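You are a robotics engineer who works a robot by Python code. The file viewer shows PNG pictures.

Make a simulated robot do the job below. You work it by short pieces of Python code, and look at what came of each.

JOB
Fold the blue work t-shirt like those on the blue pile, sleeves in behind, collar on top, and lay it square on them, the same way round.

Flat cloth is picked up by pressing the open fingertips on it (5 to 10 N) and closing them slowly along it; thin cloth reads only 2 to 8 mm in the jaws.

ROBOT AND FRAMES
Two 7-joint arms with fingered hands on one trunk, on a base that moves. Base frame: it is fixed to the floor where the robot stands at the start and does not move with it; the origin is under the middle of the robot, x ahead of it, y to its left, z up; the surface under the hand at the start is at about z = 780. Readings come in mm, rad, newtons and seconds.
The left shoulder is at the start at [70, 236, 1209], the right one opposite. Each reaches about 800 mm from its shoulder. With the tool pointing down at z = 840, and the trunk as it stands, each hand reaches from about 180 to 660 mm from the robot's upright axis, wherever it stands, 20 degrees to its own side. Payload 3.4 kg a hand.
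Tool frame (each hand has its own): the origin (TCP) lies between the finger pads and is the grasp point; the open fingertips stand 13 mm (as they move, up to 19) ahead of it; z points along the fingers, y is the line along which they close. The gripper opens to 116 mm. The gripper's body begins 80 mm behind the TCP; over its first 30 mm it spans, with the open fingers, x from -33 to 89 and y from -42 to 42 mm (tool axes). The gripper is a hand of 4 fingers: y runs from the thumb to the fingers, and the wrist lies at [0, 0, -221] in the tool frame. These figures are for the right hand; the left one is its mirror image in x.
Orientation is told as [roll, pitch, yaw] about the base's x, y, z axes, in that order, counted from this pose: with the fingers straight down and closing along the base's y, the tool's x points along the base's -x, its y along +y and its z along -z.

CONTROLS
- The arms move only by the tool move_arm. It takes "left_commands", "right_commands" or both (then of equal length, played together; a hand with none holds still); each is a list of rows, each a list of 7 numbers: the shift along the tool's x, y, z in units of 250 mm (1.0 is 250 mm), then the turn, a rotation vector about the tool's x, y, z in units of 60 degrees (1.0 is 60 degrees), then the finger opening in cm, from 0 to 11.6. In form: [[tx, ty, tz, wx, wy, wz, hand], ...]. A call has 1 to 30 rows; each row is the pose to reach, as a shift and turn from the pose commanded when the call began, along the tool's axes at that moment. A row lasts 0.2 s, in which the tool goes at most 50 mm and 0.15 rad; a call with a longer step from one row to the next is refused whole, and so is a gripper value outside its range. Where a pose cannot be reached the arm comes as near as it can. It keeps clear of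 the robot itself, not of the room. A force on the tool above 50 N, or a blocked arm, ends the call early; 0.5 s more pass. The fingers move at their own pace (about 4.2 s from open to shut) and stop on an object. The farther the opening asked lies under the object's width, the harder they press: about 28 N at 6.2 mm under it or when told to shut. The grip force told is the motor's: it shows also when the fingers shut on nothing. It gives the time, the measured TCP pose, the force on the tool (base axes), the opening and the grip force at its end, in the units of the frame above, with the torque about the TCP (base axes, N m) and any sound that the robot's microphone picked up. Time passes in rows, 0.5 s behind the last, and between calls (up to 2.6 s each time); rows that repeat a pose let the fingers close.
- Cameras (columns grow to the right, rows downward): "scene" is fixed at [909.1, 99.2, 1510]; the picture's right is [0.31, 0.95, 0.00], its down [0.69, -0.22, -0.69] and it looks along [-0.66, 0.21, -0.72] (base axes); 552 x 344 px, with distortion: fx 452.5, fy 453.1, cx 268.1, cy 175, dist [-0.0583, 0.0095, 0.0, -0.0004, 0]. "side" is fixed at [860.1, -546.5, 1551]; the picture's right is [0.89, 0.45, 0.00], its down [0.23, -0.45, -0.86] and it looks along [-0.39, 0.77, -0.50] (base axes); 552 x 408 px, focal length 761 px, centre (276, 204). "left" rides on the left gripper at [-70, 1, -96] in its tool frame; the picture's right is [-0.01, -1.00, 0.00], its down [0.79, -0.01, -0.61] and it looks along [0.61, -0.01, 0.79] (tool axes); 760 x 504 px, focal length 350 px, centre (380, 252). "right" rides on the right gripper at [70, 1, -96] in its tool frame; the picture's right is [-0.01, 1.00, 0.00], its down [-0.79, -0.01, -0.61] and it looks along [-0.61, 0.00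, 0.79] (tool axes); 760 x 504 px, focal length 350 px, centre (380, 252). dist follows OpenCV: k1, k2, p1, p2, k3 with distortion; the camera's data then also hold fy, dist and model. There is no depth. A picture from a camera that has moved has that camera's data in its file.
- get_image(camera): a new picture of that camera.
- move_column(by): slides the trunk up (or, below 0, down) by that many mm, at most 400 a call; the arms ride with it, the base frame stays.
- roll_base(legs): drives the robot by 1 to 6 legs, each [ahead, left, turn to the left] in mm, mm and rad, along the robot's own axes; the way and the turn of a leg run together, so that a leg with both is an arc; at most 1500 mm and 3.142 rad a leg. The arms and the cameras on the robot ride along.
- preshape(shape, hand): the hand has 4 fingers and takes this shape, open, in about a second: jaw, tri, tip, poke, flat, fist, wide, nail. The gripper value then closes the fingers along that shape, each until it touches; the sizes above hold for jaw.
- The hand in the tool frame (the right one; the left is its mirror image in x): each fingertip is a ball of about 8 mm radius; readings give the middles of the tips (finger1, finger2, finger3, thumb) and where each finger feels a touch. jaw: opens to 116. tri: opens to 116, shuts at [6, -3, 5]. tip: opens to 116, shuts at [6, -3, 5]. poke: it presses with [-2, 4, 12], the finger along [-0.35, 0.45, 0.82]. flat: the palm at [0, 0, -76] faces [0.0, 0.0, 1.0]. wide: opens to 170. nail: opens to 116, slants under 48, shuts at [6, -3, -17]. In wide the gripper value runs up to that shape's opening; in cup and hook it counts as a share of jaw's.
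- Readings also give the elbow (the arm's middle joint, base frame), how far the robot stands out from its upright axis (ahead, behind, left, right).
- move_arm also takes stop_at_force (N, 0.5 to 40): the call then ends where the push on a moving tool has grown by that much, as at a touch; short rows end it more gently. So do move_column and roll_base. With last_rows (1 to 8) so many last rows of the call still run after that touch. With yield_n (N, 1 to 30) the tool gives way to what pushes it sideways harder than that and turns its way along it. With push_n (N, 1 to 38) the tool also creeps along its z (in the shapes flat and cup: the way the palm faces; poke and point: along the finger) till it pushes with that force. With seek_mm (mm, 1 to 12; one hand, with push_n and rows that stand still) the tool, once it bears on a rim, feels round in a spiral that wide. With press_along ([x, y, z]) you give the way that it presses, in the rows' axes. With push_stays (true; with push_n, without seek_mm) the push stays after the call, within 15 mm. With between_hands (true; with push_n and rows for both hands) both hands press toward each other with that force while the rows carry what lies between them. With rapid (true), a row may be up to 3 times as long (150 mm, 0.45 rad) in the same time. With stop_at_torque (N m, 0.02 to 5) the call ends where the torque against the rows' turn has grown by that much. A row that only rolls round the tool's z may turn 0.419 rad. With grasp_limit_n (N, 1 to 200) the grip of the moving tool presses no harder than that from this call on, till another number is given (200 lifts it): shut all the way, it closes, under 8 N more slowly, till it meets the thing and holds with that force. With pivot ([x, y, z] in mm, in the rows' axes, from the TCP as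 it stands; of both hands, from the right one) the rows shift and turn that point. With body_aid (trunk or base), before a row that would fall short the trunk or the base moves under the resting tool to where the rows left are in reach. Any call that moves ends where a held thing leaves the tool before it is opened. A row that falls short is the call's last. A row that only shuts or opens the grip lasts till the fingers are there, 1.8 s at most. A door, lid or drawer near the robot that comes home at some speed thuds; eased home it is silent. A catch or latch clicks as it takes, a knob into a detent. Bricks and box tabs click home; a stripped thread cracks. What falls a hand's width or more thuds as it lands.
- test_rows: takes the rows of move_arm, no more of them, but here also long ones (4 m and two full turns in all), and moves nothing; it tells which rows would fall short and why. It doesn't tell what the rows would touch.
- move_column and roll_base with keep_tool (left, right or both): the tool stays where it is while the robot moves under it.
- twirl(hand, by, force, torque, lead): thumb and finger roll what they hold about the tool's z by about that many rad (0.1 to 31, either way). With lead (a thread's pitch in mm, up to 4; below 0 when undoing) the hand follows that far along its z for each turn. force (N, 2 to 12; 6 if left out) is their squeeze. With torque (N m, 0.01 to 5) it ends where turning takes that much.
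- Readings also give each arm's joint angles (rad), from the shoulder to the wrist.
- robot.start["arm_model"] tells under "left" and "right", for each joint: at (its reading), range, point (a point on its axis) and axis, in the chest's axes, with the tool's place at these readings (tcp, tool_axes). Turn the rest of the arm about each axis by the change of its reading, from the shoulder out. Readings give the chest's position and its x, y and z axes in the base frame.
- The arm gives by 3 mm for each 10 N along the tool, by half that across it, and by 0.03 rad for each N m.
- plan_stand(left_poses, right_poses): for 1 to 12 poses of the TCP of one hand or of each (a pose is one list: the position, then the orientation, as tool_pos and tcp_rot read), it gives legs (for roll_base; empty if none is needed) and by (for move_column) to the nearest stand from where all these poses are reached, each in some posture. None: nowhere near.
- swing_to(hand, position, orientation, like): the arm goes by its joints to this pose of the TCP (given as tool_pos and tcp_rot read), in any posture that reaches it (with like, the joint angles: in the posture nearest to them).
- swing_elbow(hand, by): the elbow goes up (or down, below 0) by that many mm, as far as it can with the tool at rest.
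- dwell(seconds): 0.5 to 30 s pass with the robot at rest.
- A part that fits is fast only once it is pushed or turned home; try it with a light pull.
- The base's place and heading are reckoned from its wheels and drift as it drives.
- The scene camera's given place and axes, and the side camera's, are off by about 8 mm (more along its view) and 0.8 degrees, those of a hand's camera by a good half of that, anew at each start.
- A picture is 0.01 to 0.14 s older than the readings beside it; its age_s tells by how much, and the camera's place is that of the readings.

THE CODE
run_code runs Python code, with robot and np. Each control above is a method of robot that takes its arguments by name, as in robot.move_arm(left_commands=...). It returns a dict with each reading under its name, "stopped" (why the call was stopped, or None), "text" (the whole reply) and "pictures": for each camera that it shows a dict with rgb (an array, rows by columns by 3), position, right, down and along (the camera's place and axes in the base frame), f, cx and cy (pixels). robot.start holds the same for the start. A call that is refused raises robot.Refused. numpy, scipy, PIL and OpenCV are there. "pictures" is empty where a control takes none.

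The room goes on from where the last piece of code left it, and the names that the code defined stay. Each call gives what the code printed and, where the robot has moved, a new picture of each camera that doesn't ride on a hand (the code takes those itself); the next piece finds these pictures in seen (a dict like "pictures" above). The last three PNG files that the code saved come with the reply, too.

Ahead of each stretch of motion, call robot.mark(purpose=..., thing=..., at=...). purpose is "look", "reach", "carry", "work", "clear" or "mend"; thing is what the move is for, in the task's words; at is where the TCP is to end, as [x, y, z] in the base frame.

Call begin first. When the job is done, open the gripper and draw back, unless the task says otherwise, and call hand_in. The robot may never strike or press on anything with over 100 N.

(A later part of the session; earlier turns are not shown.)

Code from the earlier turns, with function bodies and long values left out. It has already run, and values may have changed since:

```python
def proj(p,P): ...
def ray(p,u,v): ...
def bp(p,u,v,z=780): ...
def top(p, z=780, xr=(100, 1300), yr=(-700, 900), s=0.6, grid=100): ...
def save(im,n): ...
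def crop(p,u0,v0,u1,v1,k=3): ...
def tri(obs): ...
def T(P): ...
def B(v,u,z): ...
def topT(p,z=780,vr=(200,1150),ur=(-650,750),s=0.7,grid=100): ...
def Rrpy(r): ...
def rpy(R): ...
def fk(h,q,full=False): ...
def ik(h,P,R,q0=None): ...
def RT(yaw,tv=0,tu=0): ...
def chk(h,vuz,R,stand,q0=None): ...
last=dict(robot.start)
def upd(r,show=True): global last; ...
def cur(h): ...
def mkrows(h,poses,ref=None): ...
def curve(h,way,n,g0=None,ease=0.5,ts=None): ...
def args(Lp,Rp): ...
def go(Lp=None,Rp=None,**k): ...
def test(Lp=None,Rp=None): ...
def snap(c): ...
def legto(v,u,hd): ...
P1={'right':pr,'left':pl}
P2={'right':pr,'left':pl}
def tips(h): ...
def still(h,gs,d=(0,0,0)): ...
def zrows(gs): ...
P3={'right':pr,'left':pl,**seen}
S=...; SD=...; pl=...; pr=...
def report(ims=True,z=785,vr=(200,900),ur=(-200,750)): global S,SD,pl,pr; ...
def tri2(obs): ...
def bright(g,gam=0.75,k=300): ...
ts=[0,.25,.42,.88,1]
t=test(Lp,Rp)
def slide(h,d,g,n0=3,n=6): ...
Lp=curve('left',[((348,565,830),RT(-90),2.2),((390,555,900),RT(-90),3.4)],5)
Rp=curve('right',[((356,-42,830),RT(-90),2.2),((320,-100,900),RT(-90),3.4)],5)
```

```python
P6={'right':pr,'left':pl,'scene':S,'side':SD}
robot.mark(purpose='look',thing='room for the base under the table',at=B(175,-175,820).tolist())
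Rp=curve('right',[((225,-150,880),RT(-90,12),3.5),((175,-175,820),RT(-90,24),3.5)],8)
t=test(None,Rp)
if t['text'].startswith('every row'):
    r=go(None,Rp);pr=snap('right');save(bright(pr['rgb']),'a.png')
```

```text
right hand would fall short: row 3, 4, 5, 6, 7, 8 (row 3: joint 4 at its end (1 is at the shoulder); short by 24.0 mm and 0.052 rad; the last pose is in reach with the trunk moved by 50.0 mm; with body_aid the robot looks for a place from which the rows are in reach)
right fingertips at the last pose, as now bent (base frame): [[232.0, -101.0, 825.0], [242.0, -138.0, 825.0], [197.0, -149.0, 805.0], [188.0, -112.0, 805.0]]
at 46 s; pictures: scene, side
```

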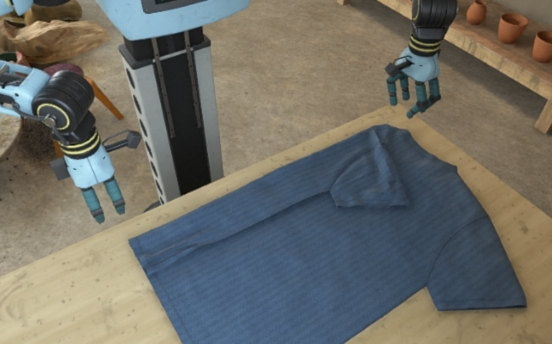

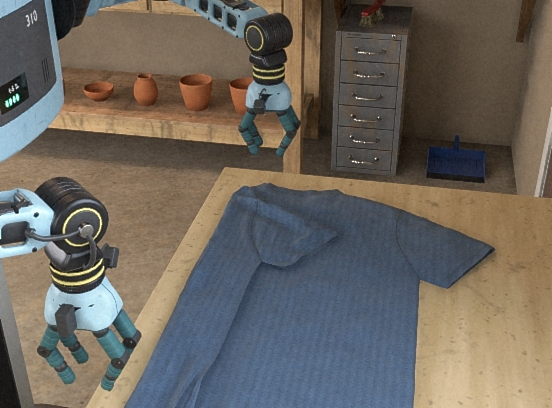

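```python
for uu,zz in [(-200,800),(-230,800),(-260,800)]:
    Rp=curve('right',[((235,uu+25,868),RT(-90,2),4.2),((170,uu,zz),RT(-90,14),5)],9)
    t=robot.test_rows(**args(None,Rp));print(t['text'][:200])
    if t['text'].startswith('every row'):
        robot.mark(purpose='look',thing='room for the base under the table',at=B(170,uu,zz).tolist())
        r=go(None,Rp);pr=snap('right');save(bright(pr['rgb']),'a.png');break
```

```text
every row is in reach
right fingertips at the last pose, as now bent (base frame): [[234.0, -126.0, 801.0], [243.0, -163.0, 801.0], [196.0, -175.0, 789.0], [187.0, -138.0, 789.0]]
t 47.9 stopped None
  left vuz [390.  554.9 899.7] rpyT [  0.2   0.1 -89.8] F [-0.   0.3  0.1] gap 33.2 gf 0.0
  right vuz [ 169.  -199.5  799.8] rpyT [ 13.8  -0.2 -90.1] F [ 0.5 -0.3 -0.3] gap 49.4 gf 0.2
  chest [  -8.2  192.6 1209.1] base [-54.6, 181.0, 0.251]
at 48 s; pictures: scene, side, a.png
```

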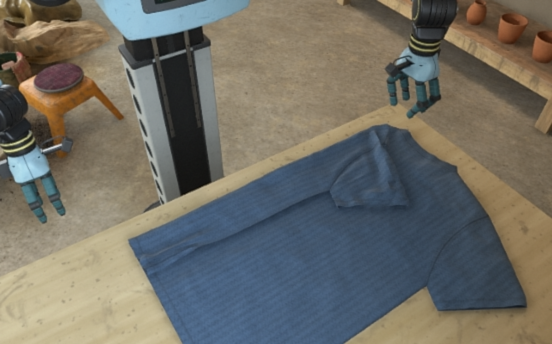

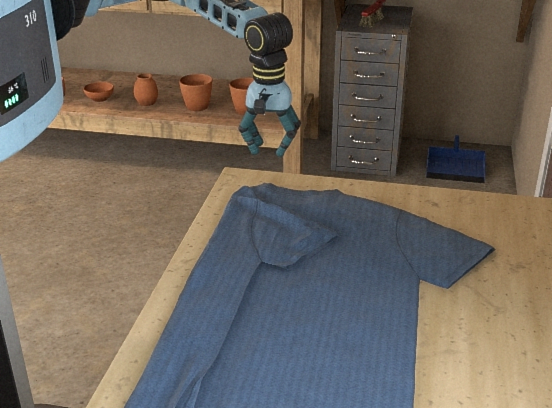

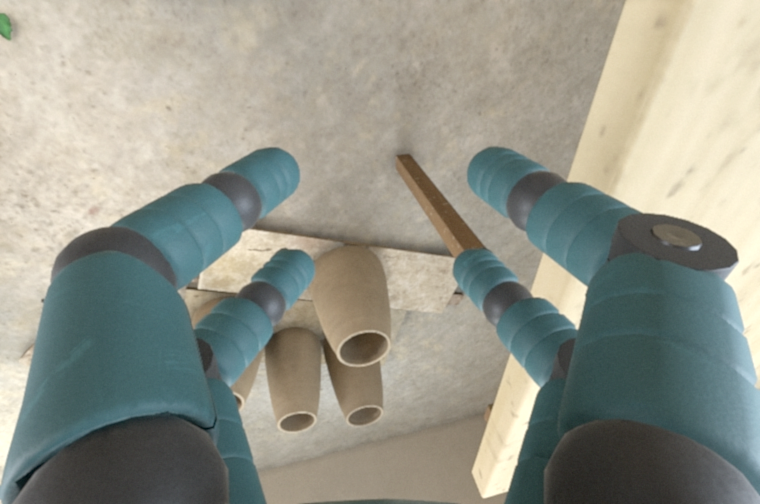

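```python
P7=pr
print('leg foot',T(bp(pr,397,157,0)),T(bp(pr,410,154,0)))
for z in (0,40): print('board',T(bp(pr,456,258,z)),T(bp(pr,247,230,z)),T(bp(pr,200,286,z)))
print('table corner top',T(bp(pr,483,498,780)),' floor seen to',T(bp(pr,625,0,0)),T(bp(pr,570,175,0)))
print('wall',T(bp(pr,480,414,0)),T(bp(pr,270,468,0)))
# base outline from the earlier left-hand view
L1=P1['left']
for z in (100,150,200,250):
    print(z,[T(bp(L1,u,v,z))[:2].round() for u,v in [(452,162),(453,200),(470,232),(490,237),(613,162)]])
for z in (100,150,200,250):
    print(z,[T(bp(P3['right'],u,v,z))[:2].round() for u,v in [(97,0),(130,20),(298,19)]],[T(bp(P2['left'],u,v,z))[:2].round() for u,v in [(718,16),(725,70),(716,102),(503,155)]])
print('col',[T(bp(P2['left'],u,v,z))[:2].round() for u,v in [(565,145),(662,83)] for z in (150,200,250)])
```

```text
leg foot [ 408.61 -511.76    0.  ] [ 446.11 -507.08    0.  ]
board [ 636.87 -915.22    0.  ] [ -30.58 -680.94    0.  ] [-209.36 -856.4    -0.  ]
board [ 614.92 -880.     40.  ] [ -22.63 -656.21   40.  ] [-193.41 -823.82   40.  ]
table corner top [ 288.75 -589.99  780.  ]  floor seen to [ 988.07 -168.43    0.  ] [1004.42 -637.86    0.  ]
wall [  952.14 -2159.91    -0.  ] [ -257.97 -2160.48     0.  ]
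100 [array([-30., 398.]), array([-172.,  375.]), array([-309.,  292.]), array([-332.,  211.]), array([ -24., -136.])]
150 [array([ -8., 410.]), array([-144.,  388.]), array([-275.,  308.]), array([-297.,  230.]), array([  -3., -101.])]
200 [array([ 13., 421.]), array([-117.,  400.]), array([-241.,  324.]), array([-262.,  250.]), array([ 18., -65.])]
250 [array([ 34., 432.]), array([-89., 412.]), array([-207.,  340.]), array([-227.,  270.]), array([ 39., -30.])]
100 [array([-276.,    7.]), array([-226.,  -26.]), array([106., -28.])] [array([ -97., -121.]), array([-232., -119.]), array([-303.,  -90.]), array([-103.,  404.])]
150 [array([-242.,    7.]), array([-196.,  -23.]), array([116., -25.])] [array([-70., -91.]), array([-199.,  -89.]), array([-266.,  -62.]), array([-76., 406.])]
200 [array([-209.,    8.]), array([-166.,  -20.]), array([126., -22.])] [array([-44., -61.]), array([-165.,  -59.]), array([-229.,  -34.]), array([-49., 408.])]
250 [array([-176.,    9.]), array([-136.,  -18.]), array([136., -19.])] [array([-17., -31.]), array([-131.,  -29.]), array([-191.,   -6.]), array([-23., 410.])]
col [array([-149.,  266.]), array([-118.,  276.]), array([-88., 286.]), array([-141.,   32.]), array([-110.,   55.]), array([-80.,  78.])]
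at 48 s; pictures: none, as the robot has not moved
```

```python
robot.mark(purpose='reach',thing='blue t-shirt: far sleeve and far hem corner',at=B(688,-55,796).tolist())
Rp=curve('right',[((235,-175,868),RT(-90,2),4.6),((360,-100,890),RT(-90),4.0),((478,-55,875),RT(-90),3.6)],12)
Lp=curve('left',[((575,440,875),RT(-90),3.6)],12)
t=test(Lp,Rp)
if t['text'].startswith('every row'):
    r=go(Lp,Rp)
    leg=legto(195,190,0);print(leg)
    r=upd(robot.roll_base(legs=[leg]));report()
```

```text
every row is in reach
left fingertips at the last pose, as now bent (base frame): [[476.0, 558.0, 869.0], [466.0, 595.0, 869.0], [418.0, 583.0, 869.0], [427.0, 546.0, 869.0]]
right fingertips at the last pose, as now bent (base frame): [[504.0, 93.0, 871.0], [514.0, 56.0, 871.0], [450.0, 39.0, 871.0], [440.0, 76.0, 871.0]]
t 50.9 stopped None
  left vuz [574.9 440.1 874.4] rpyT [  0.    0.1 -89.7] F [0.2 0.6 0.5] gap 34.0 gf 0.1
  right vuz [478.5 -55.6 876. ] rpyT [  0.1   0.1 -90.2] F [-0.4 -0.4  0.3] gap 35.0 gf 0.1
  chest [  -5.4  192.6 1208.8] base [-54.6, 181.0, 0.251]
[202.54087357864722, 1.3044371700939514, 0.0020727415391778026]
t 53.5 stopped None
  left vuz [775.8 445.6 875.1] rpyT [  0.1   0.2 -89.4] F [0.3 0.7 0.2] gap 34.0 gf 0.0
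  right vuz [681.5 -51.  876. ] rpyT [  0.2   0.1 -89.9] F [-0.1 -0.3  0.3] gap 35.0 gf 0.0
  chest [ 196.5  195.2 1208.8] base [139.8, 236.0, 0.261]
at 53 s; pictures: scene, side, a.png, b.png, c.png
```

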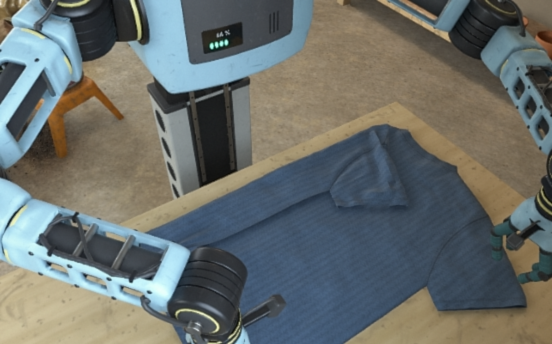

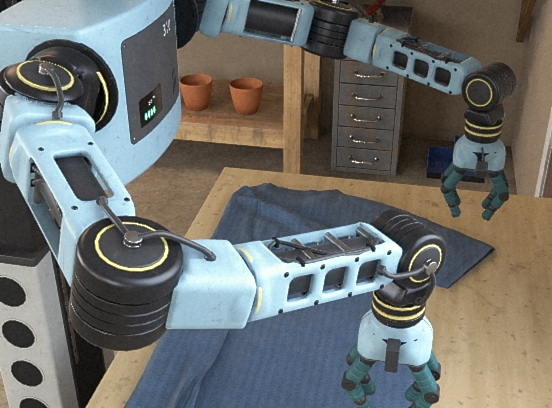

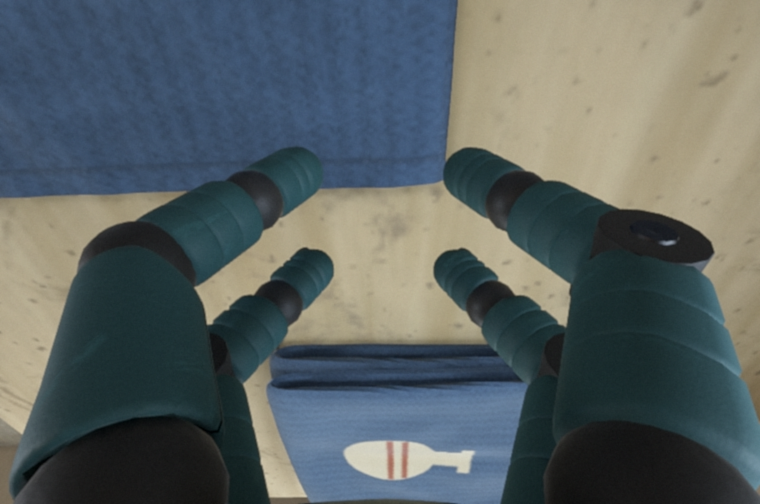

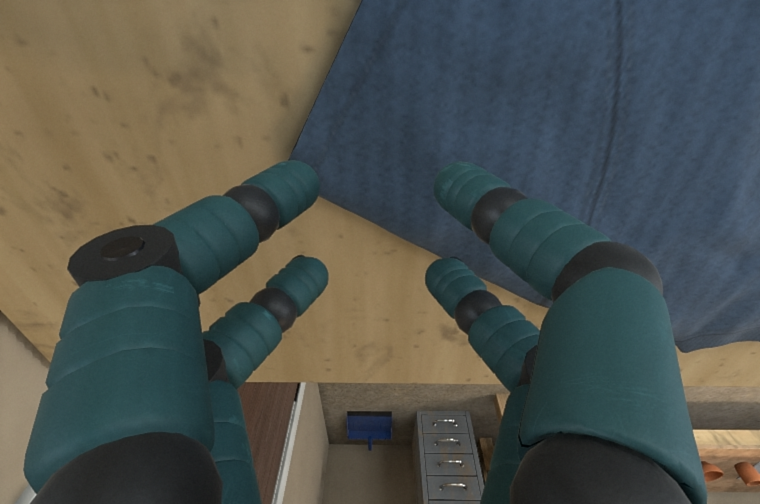

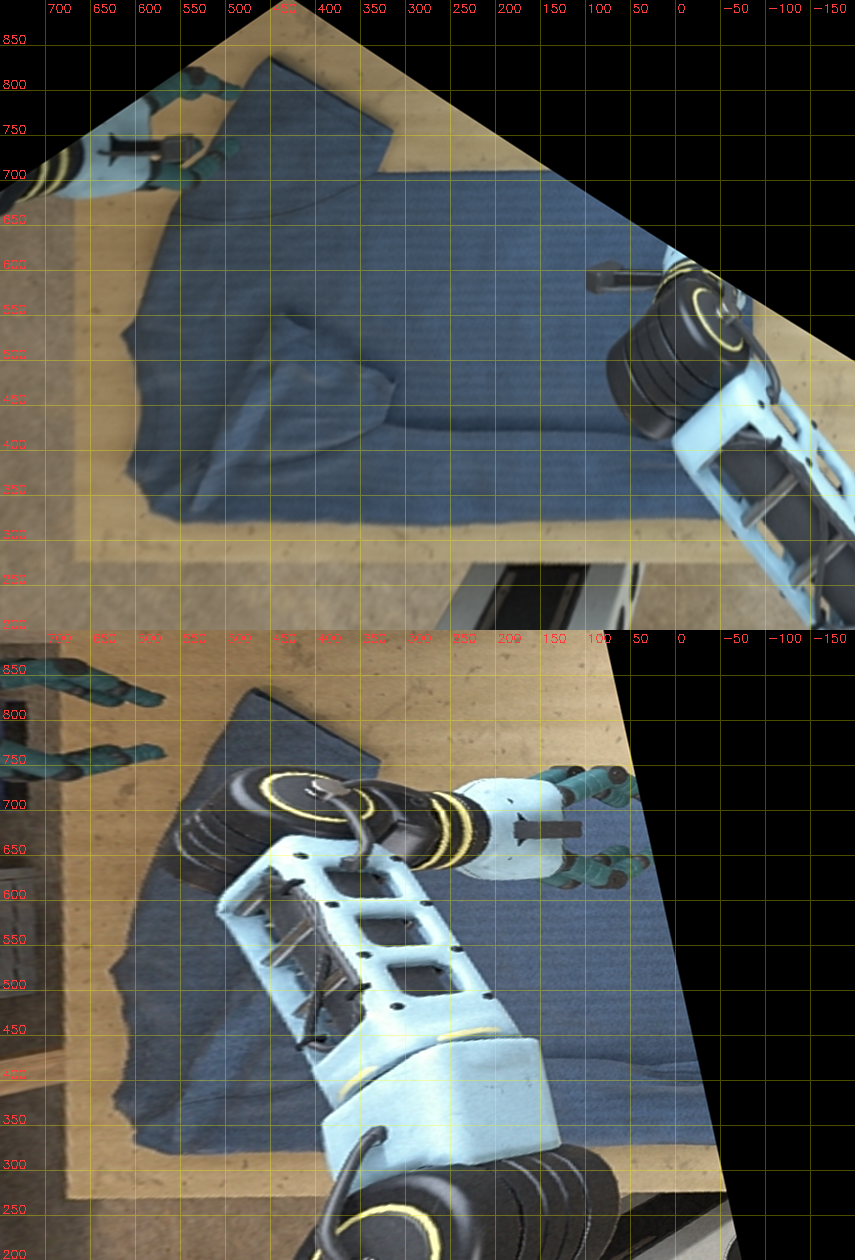

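```python
P8={'right':pr,'left':pl,'scene':S,'side':SD}
for uv in [(457,0),(444,178),(400,187),(100,194),(0,197)]: print('R',uv,T(bp(pr,*uv,783)).round(1))
for uv in [(361,0),(294,152),(322,195),(430,250),(548,298),(683,352),(300,382),(500,385)]: print('L',uv,T(bp(pl,*uv,783)).round(1))
for uv,z in [((272,352),790),((330,345),782),((480,345),782),((267,387),815),((310,500),815),((400,391),815)]: print('pile',uv,T(bp(pr,*uv,z)).round(1))
a=topT(pl,783,(700,880),(350,560),4,20);b=topT(pr,783,(600,780),(-150,60),4,20)
save(np.hstack([a,b]),'a.png')
save(bright(crop(pr,240,320,560,504,3.5)),'b.png')
```

```text
R (457, 0) [715.7  13.8 783. ]
R (444, 178) [718.8 -70.8 783. ]
R (400, 187) [693.2 -76.4 783. ]
R (100, 194) [512.6 -79.5 783. ]
R (0, 197) [451.1 -81.  783. ]
L (361, 0) [785.4 381.5 783. ]
L (294, 152) [823.6 450.8 783. ]
L (322, 195) [810.2 477.4 783. ]
L (430, 250) [740.7 517.6 783. ]
L (548, 298) [646.9 561.3 783. ]
L (683, 352) [509.1 624.5 783. ]
L (300, 382) [847.3 676.9 783. ]
L (500, 385) [656.4 678.4 783. ]
pile (272, 352) [ 589.9 -223.8  790. ]
pile (330, 345) [ 637.3 -225.3  782. ]
pile (480, 345) [ 765.8 -226.6  782. ]
pile (267, 387) [ 589.7 -235.2  815. ]
pile (310, 500) [ 592.3 -481.5  815. ]
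pile (400, 391) [ 696.1 -242.1  815. ]
at 53 s; pictures: a.png, b.png
```

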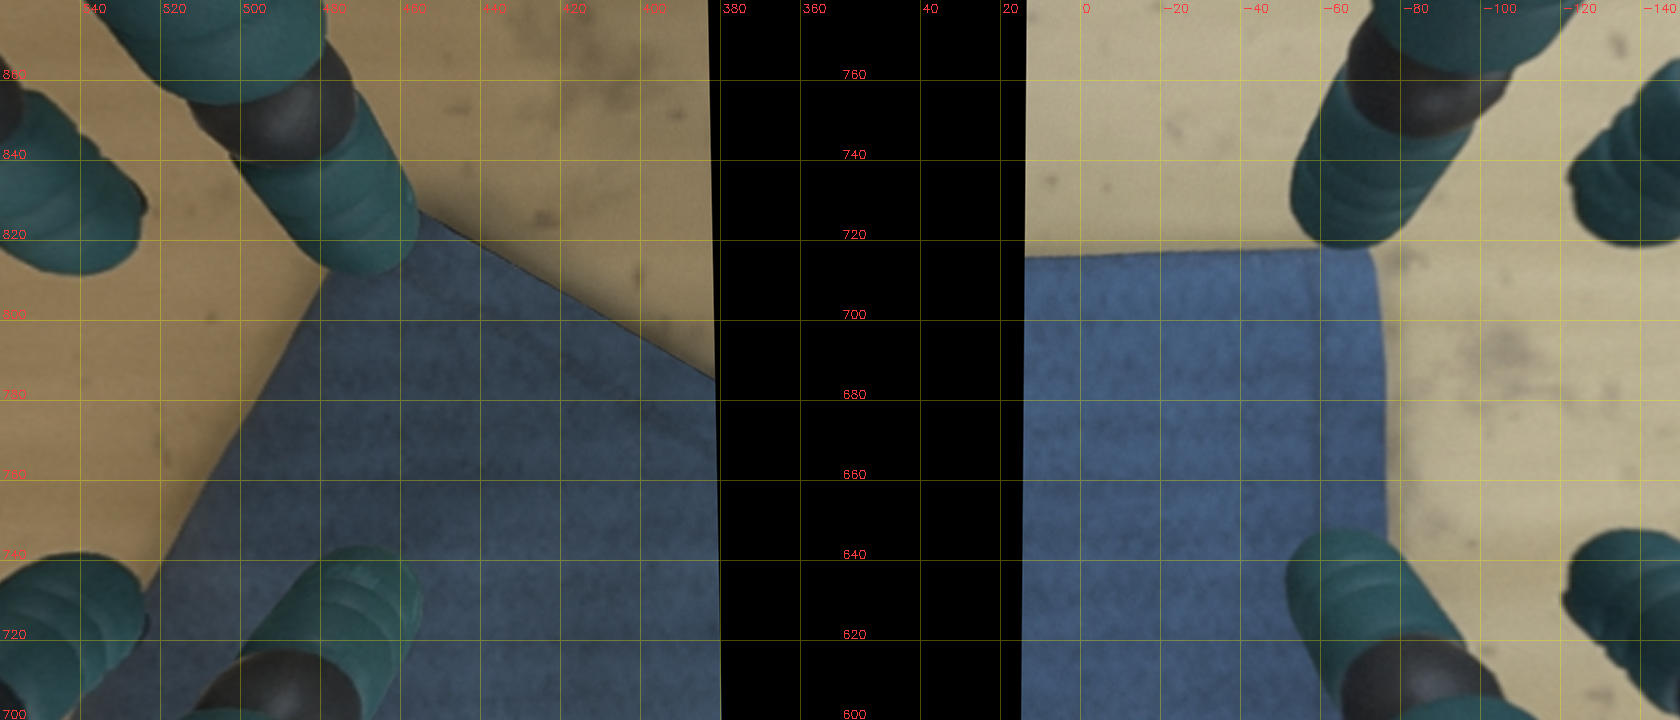

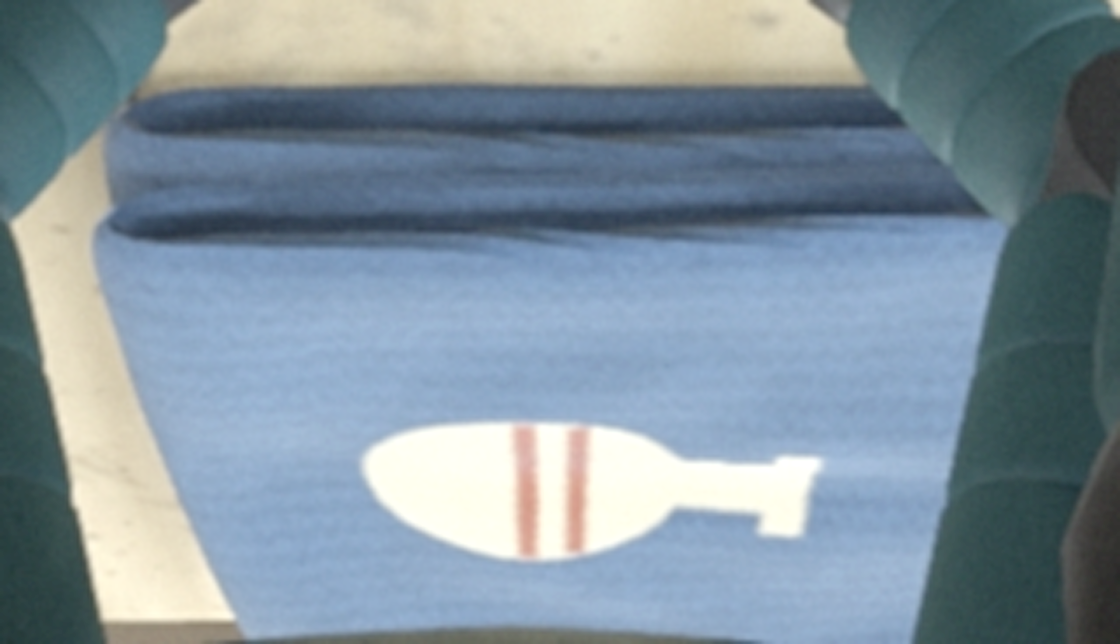

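```python
Lp=curve('left',[((785,452,835),RT(-90),3.5),((786,453,797),RT(-90),3.5)],6)
Rp=curve('right',[((694,-46,835),RT(-90),3.5),((695,-45,797),RT(-90),3.5)],6)
t=test(Lp,Rp)
if t['text'].startswith('every row'):
    r=go(Lp,Rp)
    gs=[3.5]*4+list(np.linspace(3.5,0,9)[1:])+[0]
    r=upd(robot.move_arm(left_commands=zrows(gs),right_commands=zrows(gs),push_n=7))
    print(r['left_fingertips'],r['right_fingertips'])
    report()
```

```text
every row is in reach
left fingertips at the last pose, as now bent (base frame): [[677.0, 623.0, 792.0], [668.0, 660.0, 792.0], [618.0, 647.0, 792.0], [628.0, 611.0, 792.0]]
right fingertips at the last pose, as now bent (base frame): [[705.0, 156.0, 793.0], [714.0, 119.0, 793.0], [664.0, 106.0, 792.0], [654.0, 143.0, 792.0]]
t 55.1 stopped None
  left vuz [787.  453.  796.9] rpyT [ -0.1   0.1 -89.9] F [-0.4  0.6  0.9] gap 33.8 gf 0.0
  right vuz [695.4 -44.8 796.9] rpyT [ -0.2   0.1 -90. ] F [-0.4 -0.8  1.3] gap 35.0 gf 0.1
  chest [ 197.3  195.1 1208.8] base [139.9, 236.0, 0.261]
t 60.6 stopped None
  left vuz [786.3 453.  793.2] rpyT [ -0.1   0.  -89.8] F [-1.  -0.7  6.4] gap 11.9 gf 27.7
  right vuz [695.  -44.9 793.4] rpyT [  0.    0.1 -89.9] F [0.4 0.6 5. ] gap 7.0 gf 28.3
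  chest [ 195.5  195.1 1208.8] base [139.9, 236.0, 0.261]
[[-18.5, 6.0, 1.5], [19.4, 8.2, 2.0], [19.4, -9.3, 2.1], [-18.7, -10.1, 2.7]] [[18.9, 3.4, 1.2], [-19.0, 5.3, 1.8], [-18.2, -3.4, 1.9], [19.3, -5.7, 1.5]]
at 61 s; pictures: scene, side, a.png, b.png, c.png
```

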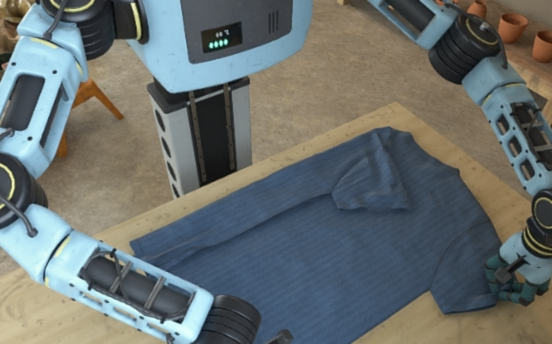

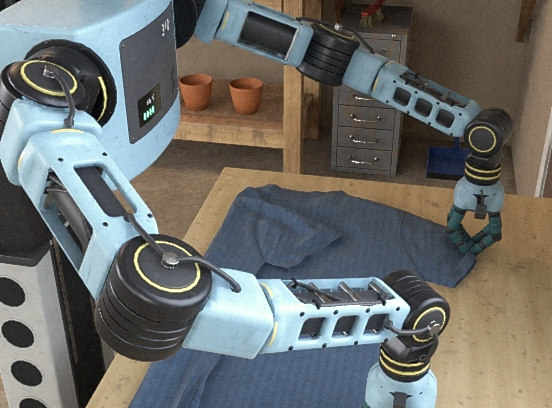

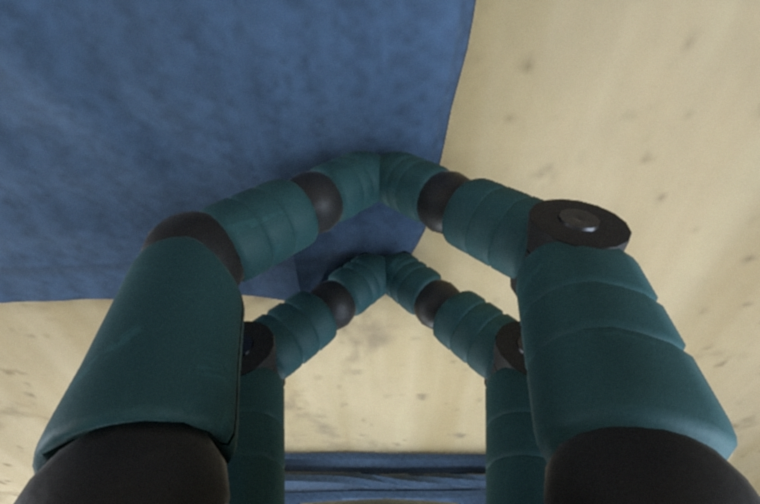

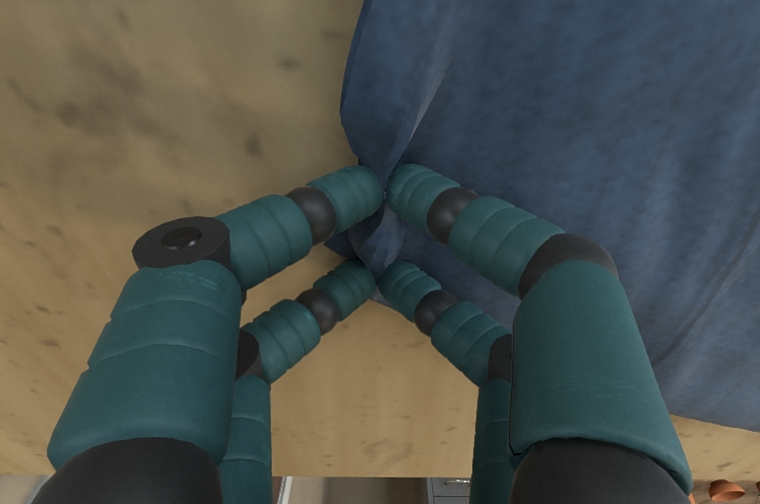

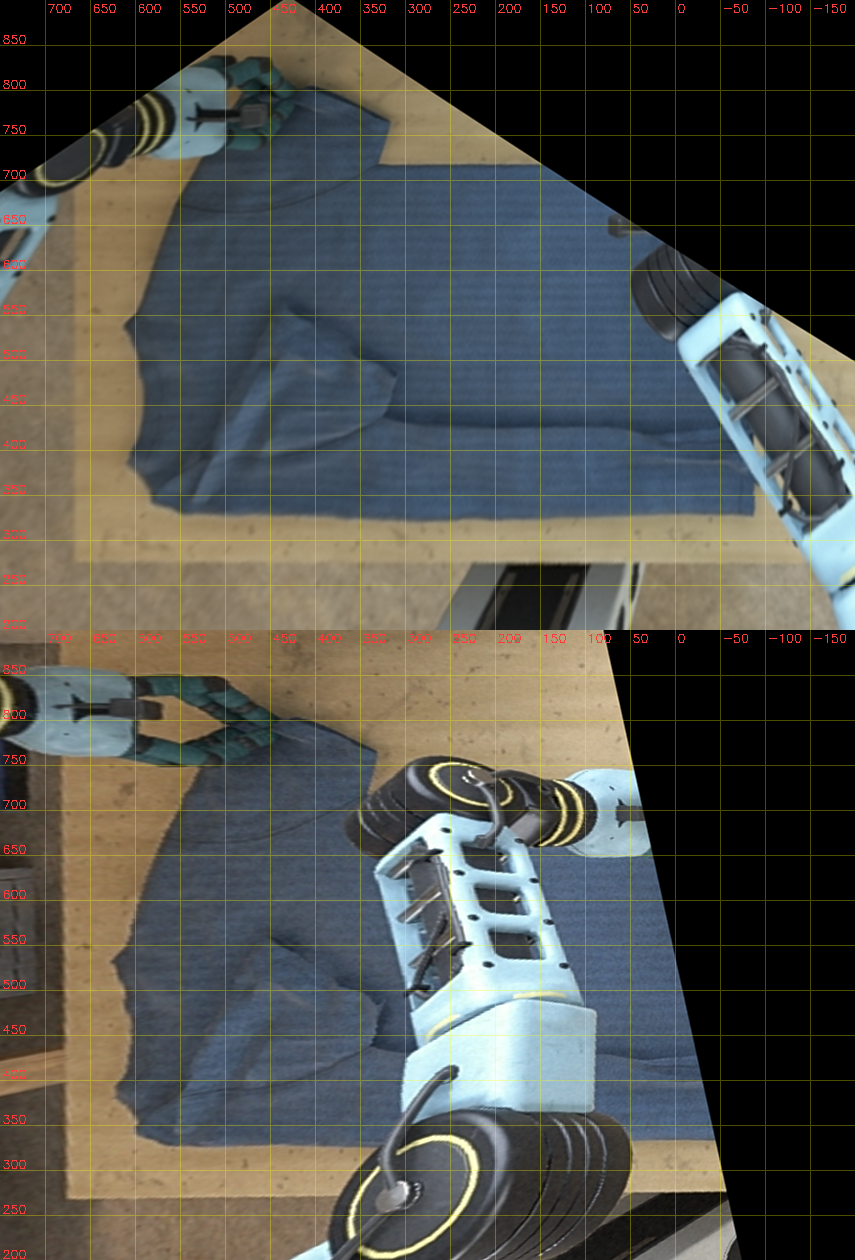

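```python
for uv in [(476,0),(445,160),(422,240),(290,297),(100,300)]: print('R',uv,T(bp(pr,*uv,783)).round(1))
e=T(bp(pr,445,160,783))[0]
vt=e-5-32
robot.mark(purpose='mend',thing='blue t-shirt: pinch the far hem corner again',at=B(vt,-42,795).tolist())
Rp=curve('right',[((694,-45,809),RT(-90),0.3),((vt,-42,810),RT(-90),4.8),((vt,-42,808),RT(-90),4.8),((vt,-42,797),RT(-90),4.8)],15,g0=0,ts=[0,.15,.75,.85,1],ease=0)
r=go(None,Rp)
print(tips('right'))
gs=[4.8]*4+list(np.linspace(4.8,0,11)[1:])+[0]
r=upd(robot.move_arm(right_commands=zrows(gs),push_n=7))
print(r['right_fingertips'])
report()
```

```text
R (476, 0) [719.   22.1 783. ]
R (445, 160) [715.7 -19.3 783. ]
R (422, 240) [710.4 -50.5 783. ]
R (290, 297) [656.3 -79.7 783. ]
R (100, 300) [574.8 -80.9 783. ]
t 64.2 stopped None
  left vuz [786.3 452.8 793.2] rpyT [ -0.1   0.1 -89.8] F [-0.9  0.   6.3] gap 12.0 gf 28.2
  right vuz [678.3 -42.2 795.7] rpyT [ -0.1   0.1 -90. ] F [ 0.3 -0.6  4.5] gap 47.5 gf 0.1
  chest [ 195.6  194.8 1208.9] base [139.9, 236.0, 0.261]
[[709.74 -23.59 790.27]
 [708.83 -61.29 790.4 ]
 [647.13 -60.87 791.93]
 [645.94 -22.97 790.3 ]]
t 70.0 stopped None
  left vuz [786.3 452.8 793.2] rpyT [  0.    0.1 -89.8] F [-0.5 -0.2  6.6] gap 12.0 gf 28.1
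  right vuz [678.5 -42.1 794. ] rpyT [  0.   0. -90.] F [-0.7 -0.1  7.3] gap 13.0 gf 28.0
  chest [ 195.1  195.1 1208.8] base [139.9, 236.0, 0.261]
[[19.1, 6.7, 1.1], [-18.8, 8.4, 1.5], [-19.1, -8.4, 2.4], [19.1, -10.2, 2.0]]
at 70 s; pictures: scene, side, a.png, b.png, c.png
```

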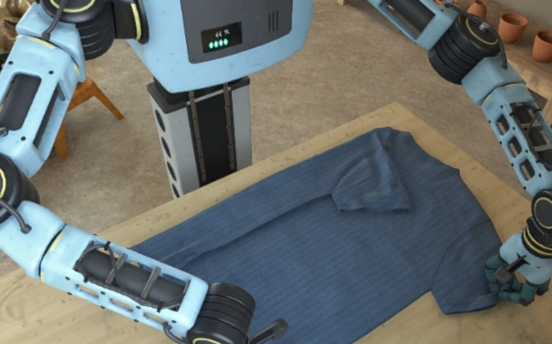

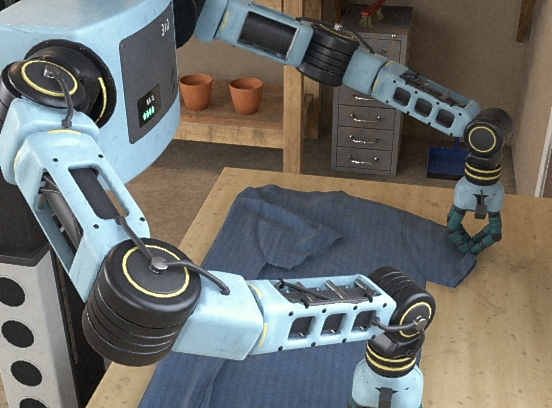

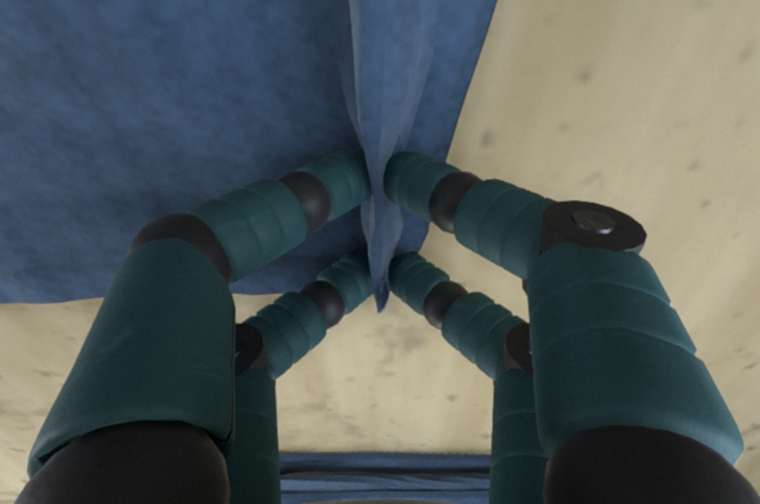

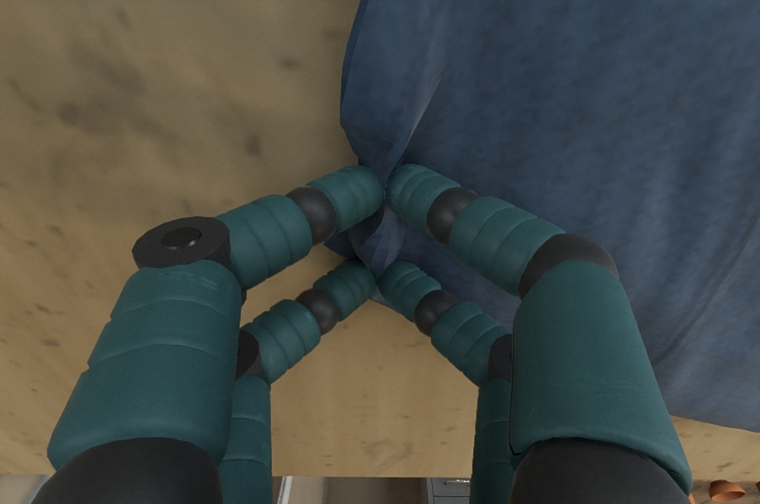

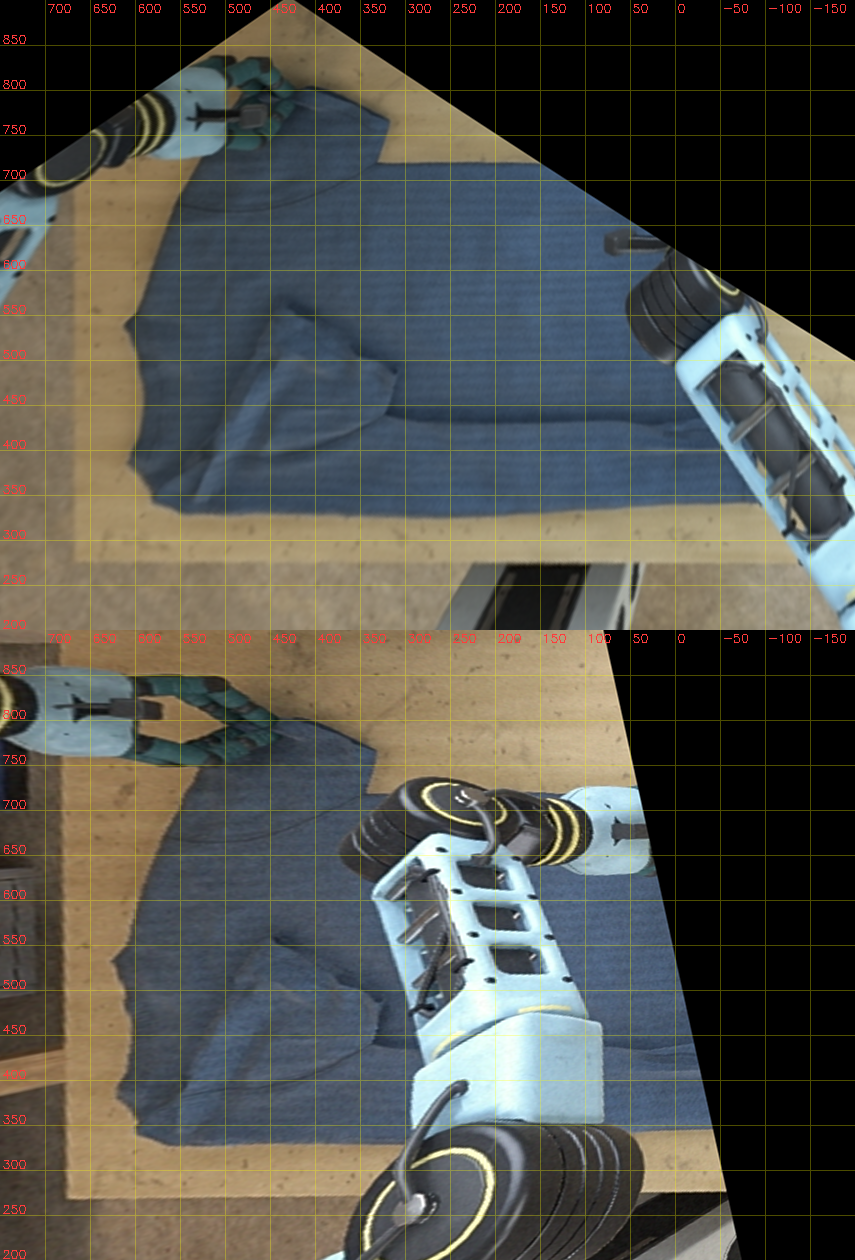

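```python
print('t',last['t'],T(last['left_tool_pos']),T(last['right_tool_pos']),last['left_finger_gap'],last['right_finger_gap'])
robot.mark(purpose='work',thing='blue t-shirt: fold the far side and sleeve over',at=B(563,-44,820).tolist())
ts=[0,.1,.28,.52,.76,1]
for ll in (10,4,0,-5):
    Lp=curve('left',[((778,453,835),RT(-90,2),0),((724,452,908),RT(-90,4),0),((609,451,958),RT(-90,5),0),((494,450,912),RT(-90,min(5,ll)),0),((440,449,828),RT(-90,ll),0)],22,g0=0,ts=ts)
    Rp=curve('right',[((674,-42,812),RT(-90,0),0),((658,-42,836),RT(-90,3),0),((620,-43,853),RT(-90,10),0),((583,-44,841),RT(-90,18),0),((564,-44,820),RT(-90,25),0)],22,g0=0,ts=ts)
    t=robot.test_rows(**args(Lp,Rp));print(ll,t['text'][:250])
    if t['text'].startswith('every row'):
        r=go(Lp,Rp);report();break
```

```text
t 70.0 [786.33 452.84 793.2 ] [678.47 -42.12 794.  ] 12.0 13.0
10 left hand would fall short: row 16, 17, 18, 19, 20, 21, 22 (row 16: joint 4 at its end (1 is at the shoulder); short by 20.0 mm and 0.0 rad; the last pose is in reach with the trunk moved by 50.0 mm; with body_aid the robot looks for a place from whi
4 left hand would fall short: row 16, 17, 18, 19, 20, 21, 22 (row 16: joint 4 at its end (1 is at the shoulder); short by 12.0 mm and 0.0 rad; the last pose is in reach with the trunk moved by 50.0 mm; with body_aid the robot looks for a place from whi
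0 left hand would fall short: row 18, 19, 20 (row 18: joint 4 at its end (1 is at the shoulder); short by 18.0 mm and 0.0 rad; another posture of the arm reaches the last pose; with body_aid the robot looks for a place from which the rows are in reach)
-5 every row is in reach
left fingertips at the last pose, as now bent (base frame): [[323.0, 530.0, 824.0], [316.0, 567.0, 822.0], [299.0, 563.0, 824.0], [308.0, 526.0, 824.0]]
right fingertips at the last pose, as now bent (base frame): [[559.0, 119.0
t 74.9 stopped None
  left vuz [439.5 450.7 825.6] rpyT [ -5.1  -0.1 -90.1] F [0.4 0.1 0.3] gap 11.9 gf 27.7
  right vuz [564.  -43.3 817.7] rpyT [ 24.8  -0.3 -89.9] F [-0.  -0.8 -1. ] gap 12.5 gf 27.7
  chest [ 195.   195.5 1207.9] base [139.9, 236.0, 0.261]
at 75 s; pictures: scene, side, a.png, b.png, c.png
```

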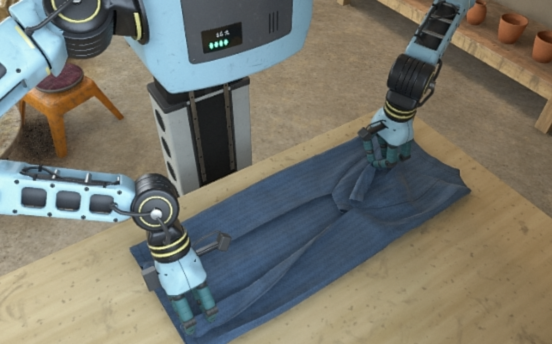

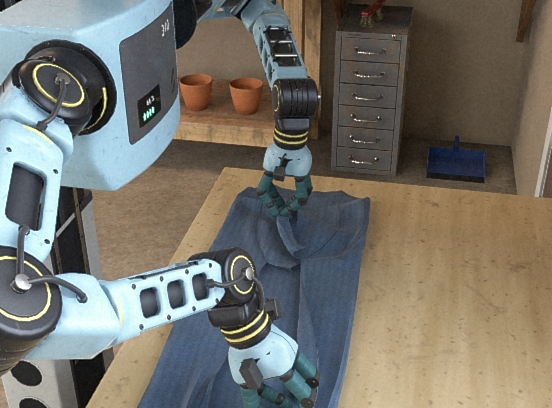

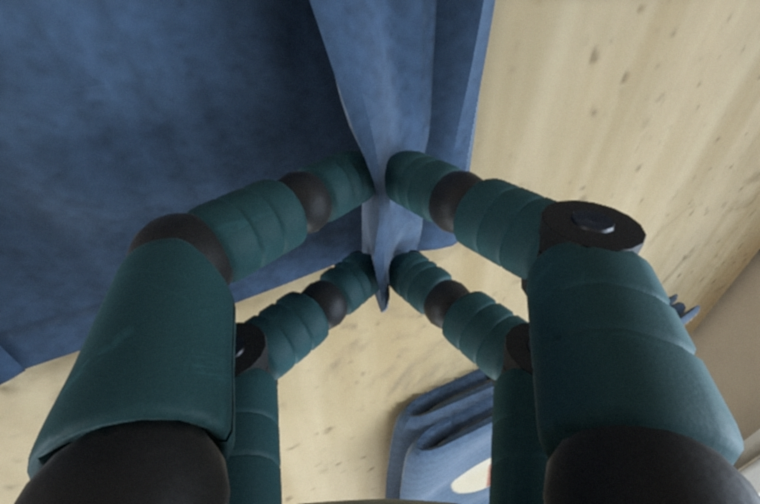

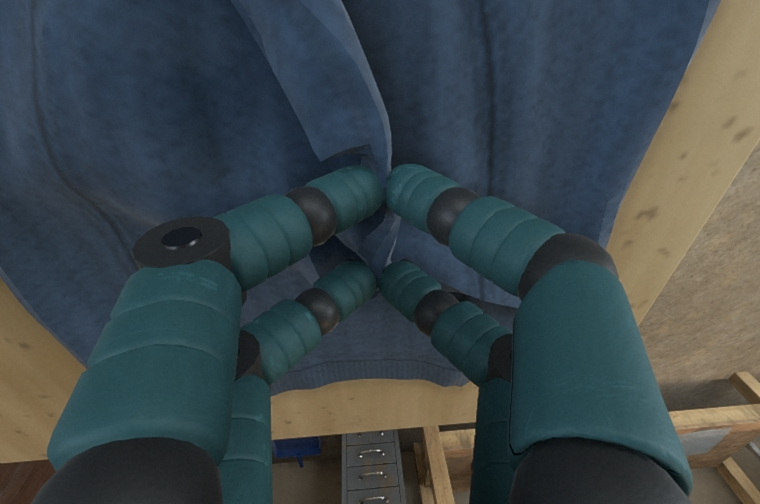

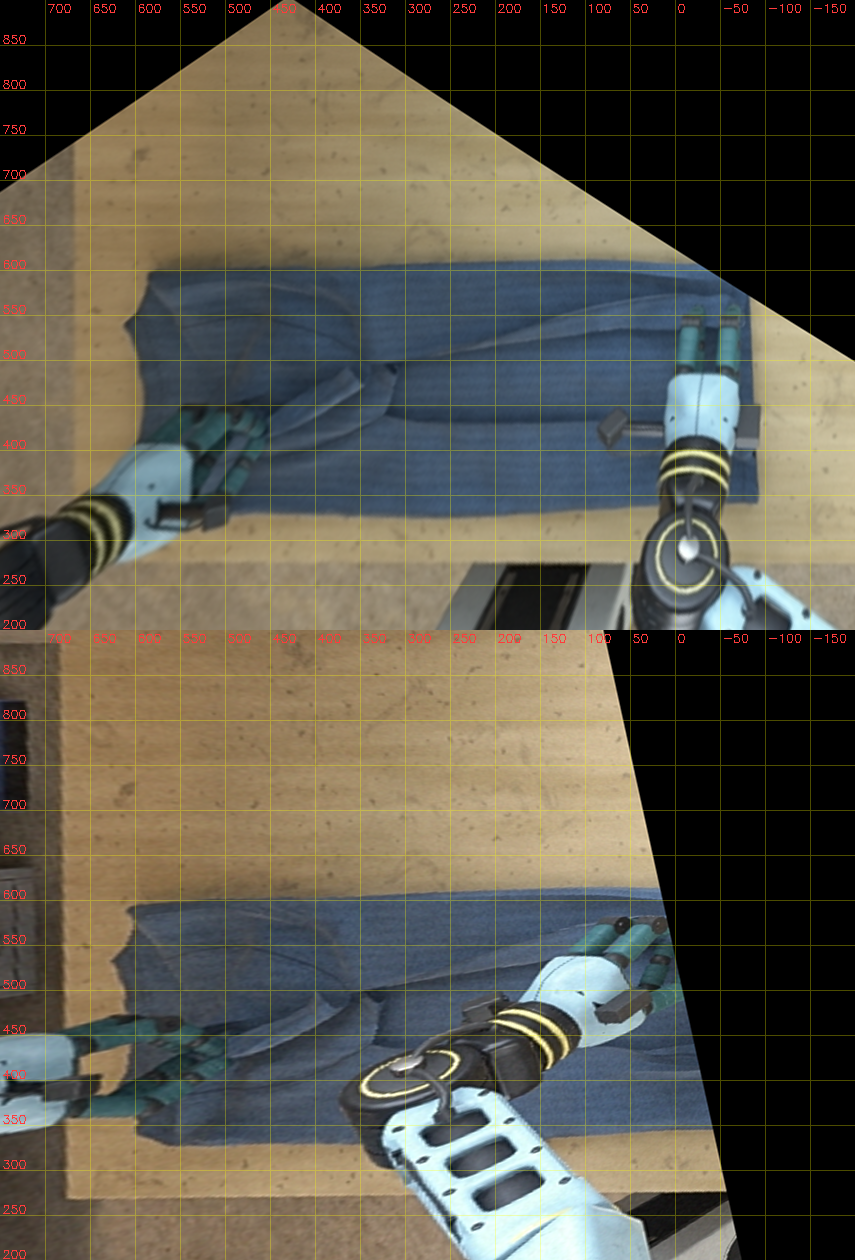

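```python
P9={'right':pr,'left':pl,'scene':S,'side':SD}
robot.mark(purpose='clear',thing='blue t-shirt: let go of the far flap',at=B(556,-43,826).tolist())
Lp=curve('left',[((437,449,822),RT(-90,-5),2.0),((442,444,828),RT(-82,-4),5.2)],11,g0=0.6,ts=[0,.35,1],ease=0)
Rp=curve('right',[((558,-43,816),RT(-90,20),2.0),((560,-43,824),RT(-90,4),5.2)],11,g0=0.6,ts=[0,.35,1],ease=0)
t=test(Lp,Rp)
if t['text'].startswith('every row'):
    r=go(Lp,Rp);report(z=795)
    print(tips('left'),tips('right'))
```

```text
every row is in reach
left fingertips at the last pose, as now bent (base frame): [[330.0, 525.0, 826.0], [317.0, 561.0, 825.0], [301.0, 555.0, 826.0], [315.0, 519.0, 826.0]]
right fingertips at the last pose, as now bent (base frame): [[555.0, 119.0, 822.0], [567.0, 82.0, 821.0], [551.0, 79.0, 821.0], [540.0, 115.0, 821.0]]
t 77.7 stopped None
  left vuz [442.4 444.  827.9] rpyT [ -4.    0.3 -82.2] F [ 0.1  0.6 -0.1] gap 51.2 gf 0.0
  right vuz [559.9 -43.3 824.3] rpyT [  4.1   0.2 -90.2] F [-0.1 -0.5 -0.3] gap 50.9 gf 0.1
  chest [ 195.3  195.4 1209.4] base [139.9, 236.0, 0.261]
[[478.01 429.01 820.86]
 [472.62 467.93 821.56]
 [406.41 458.67 825.84]
 [411.33 420.79 825.07]] [[593.89 -23.97 822.39]
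 [594.59 -62.47 822.04]
 [526.58 -61.94 816.93]
 [527.01 -24.44 816.97]]
at 78 s; pictures: scene, side, a.png, b.png, c.png
```

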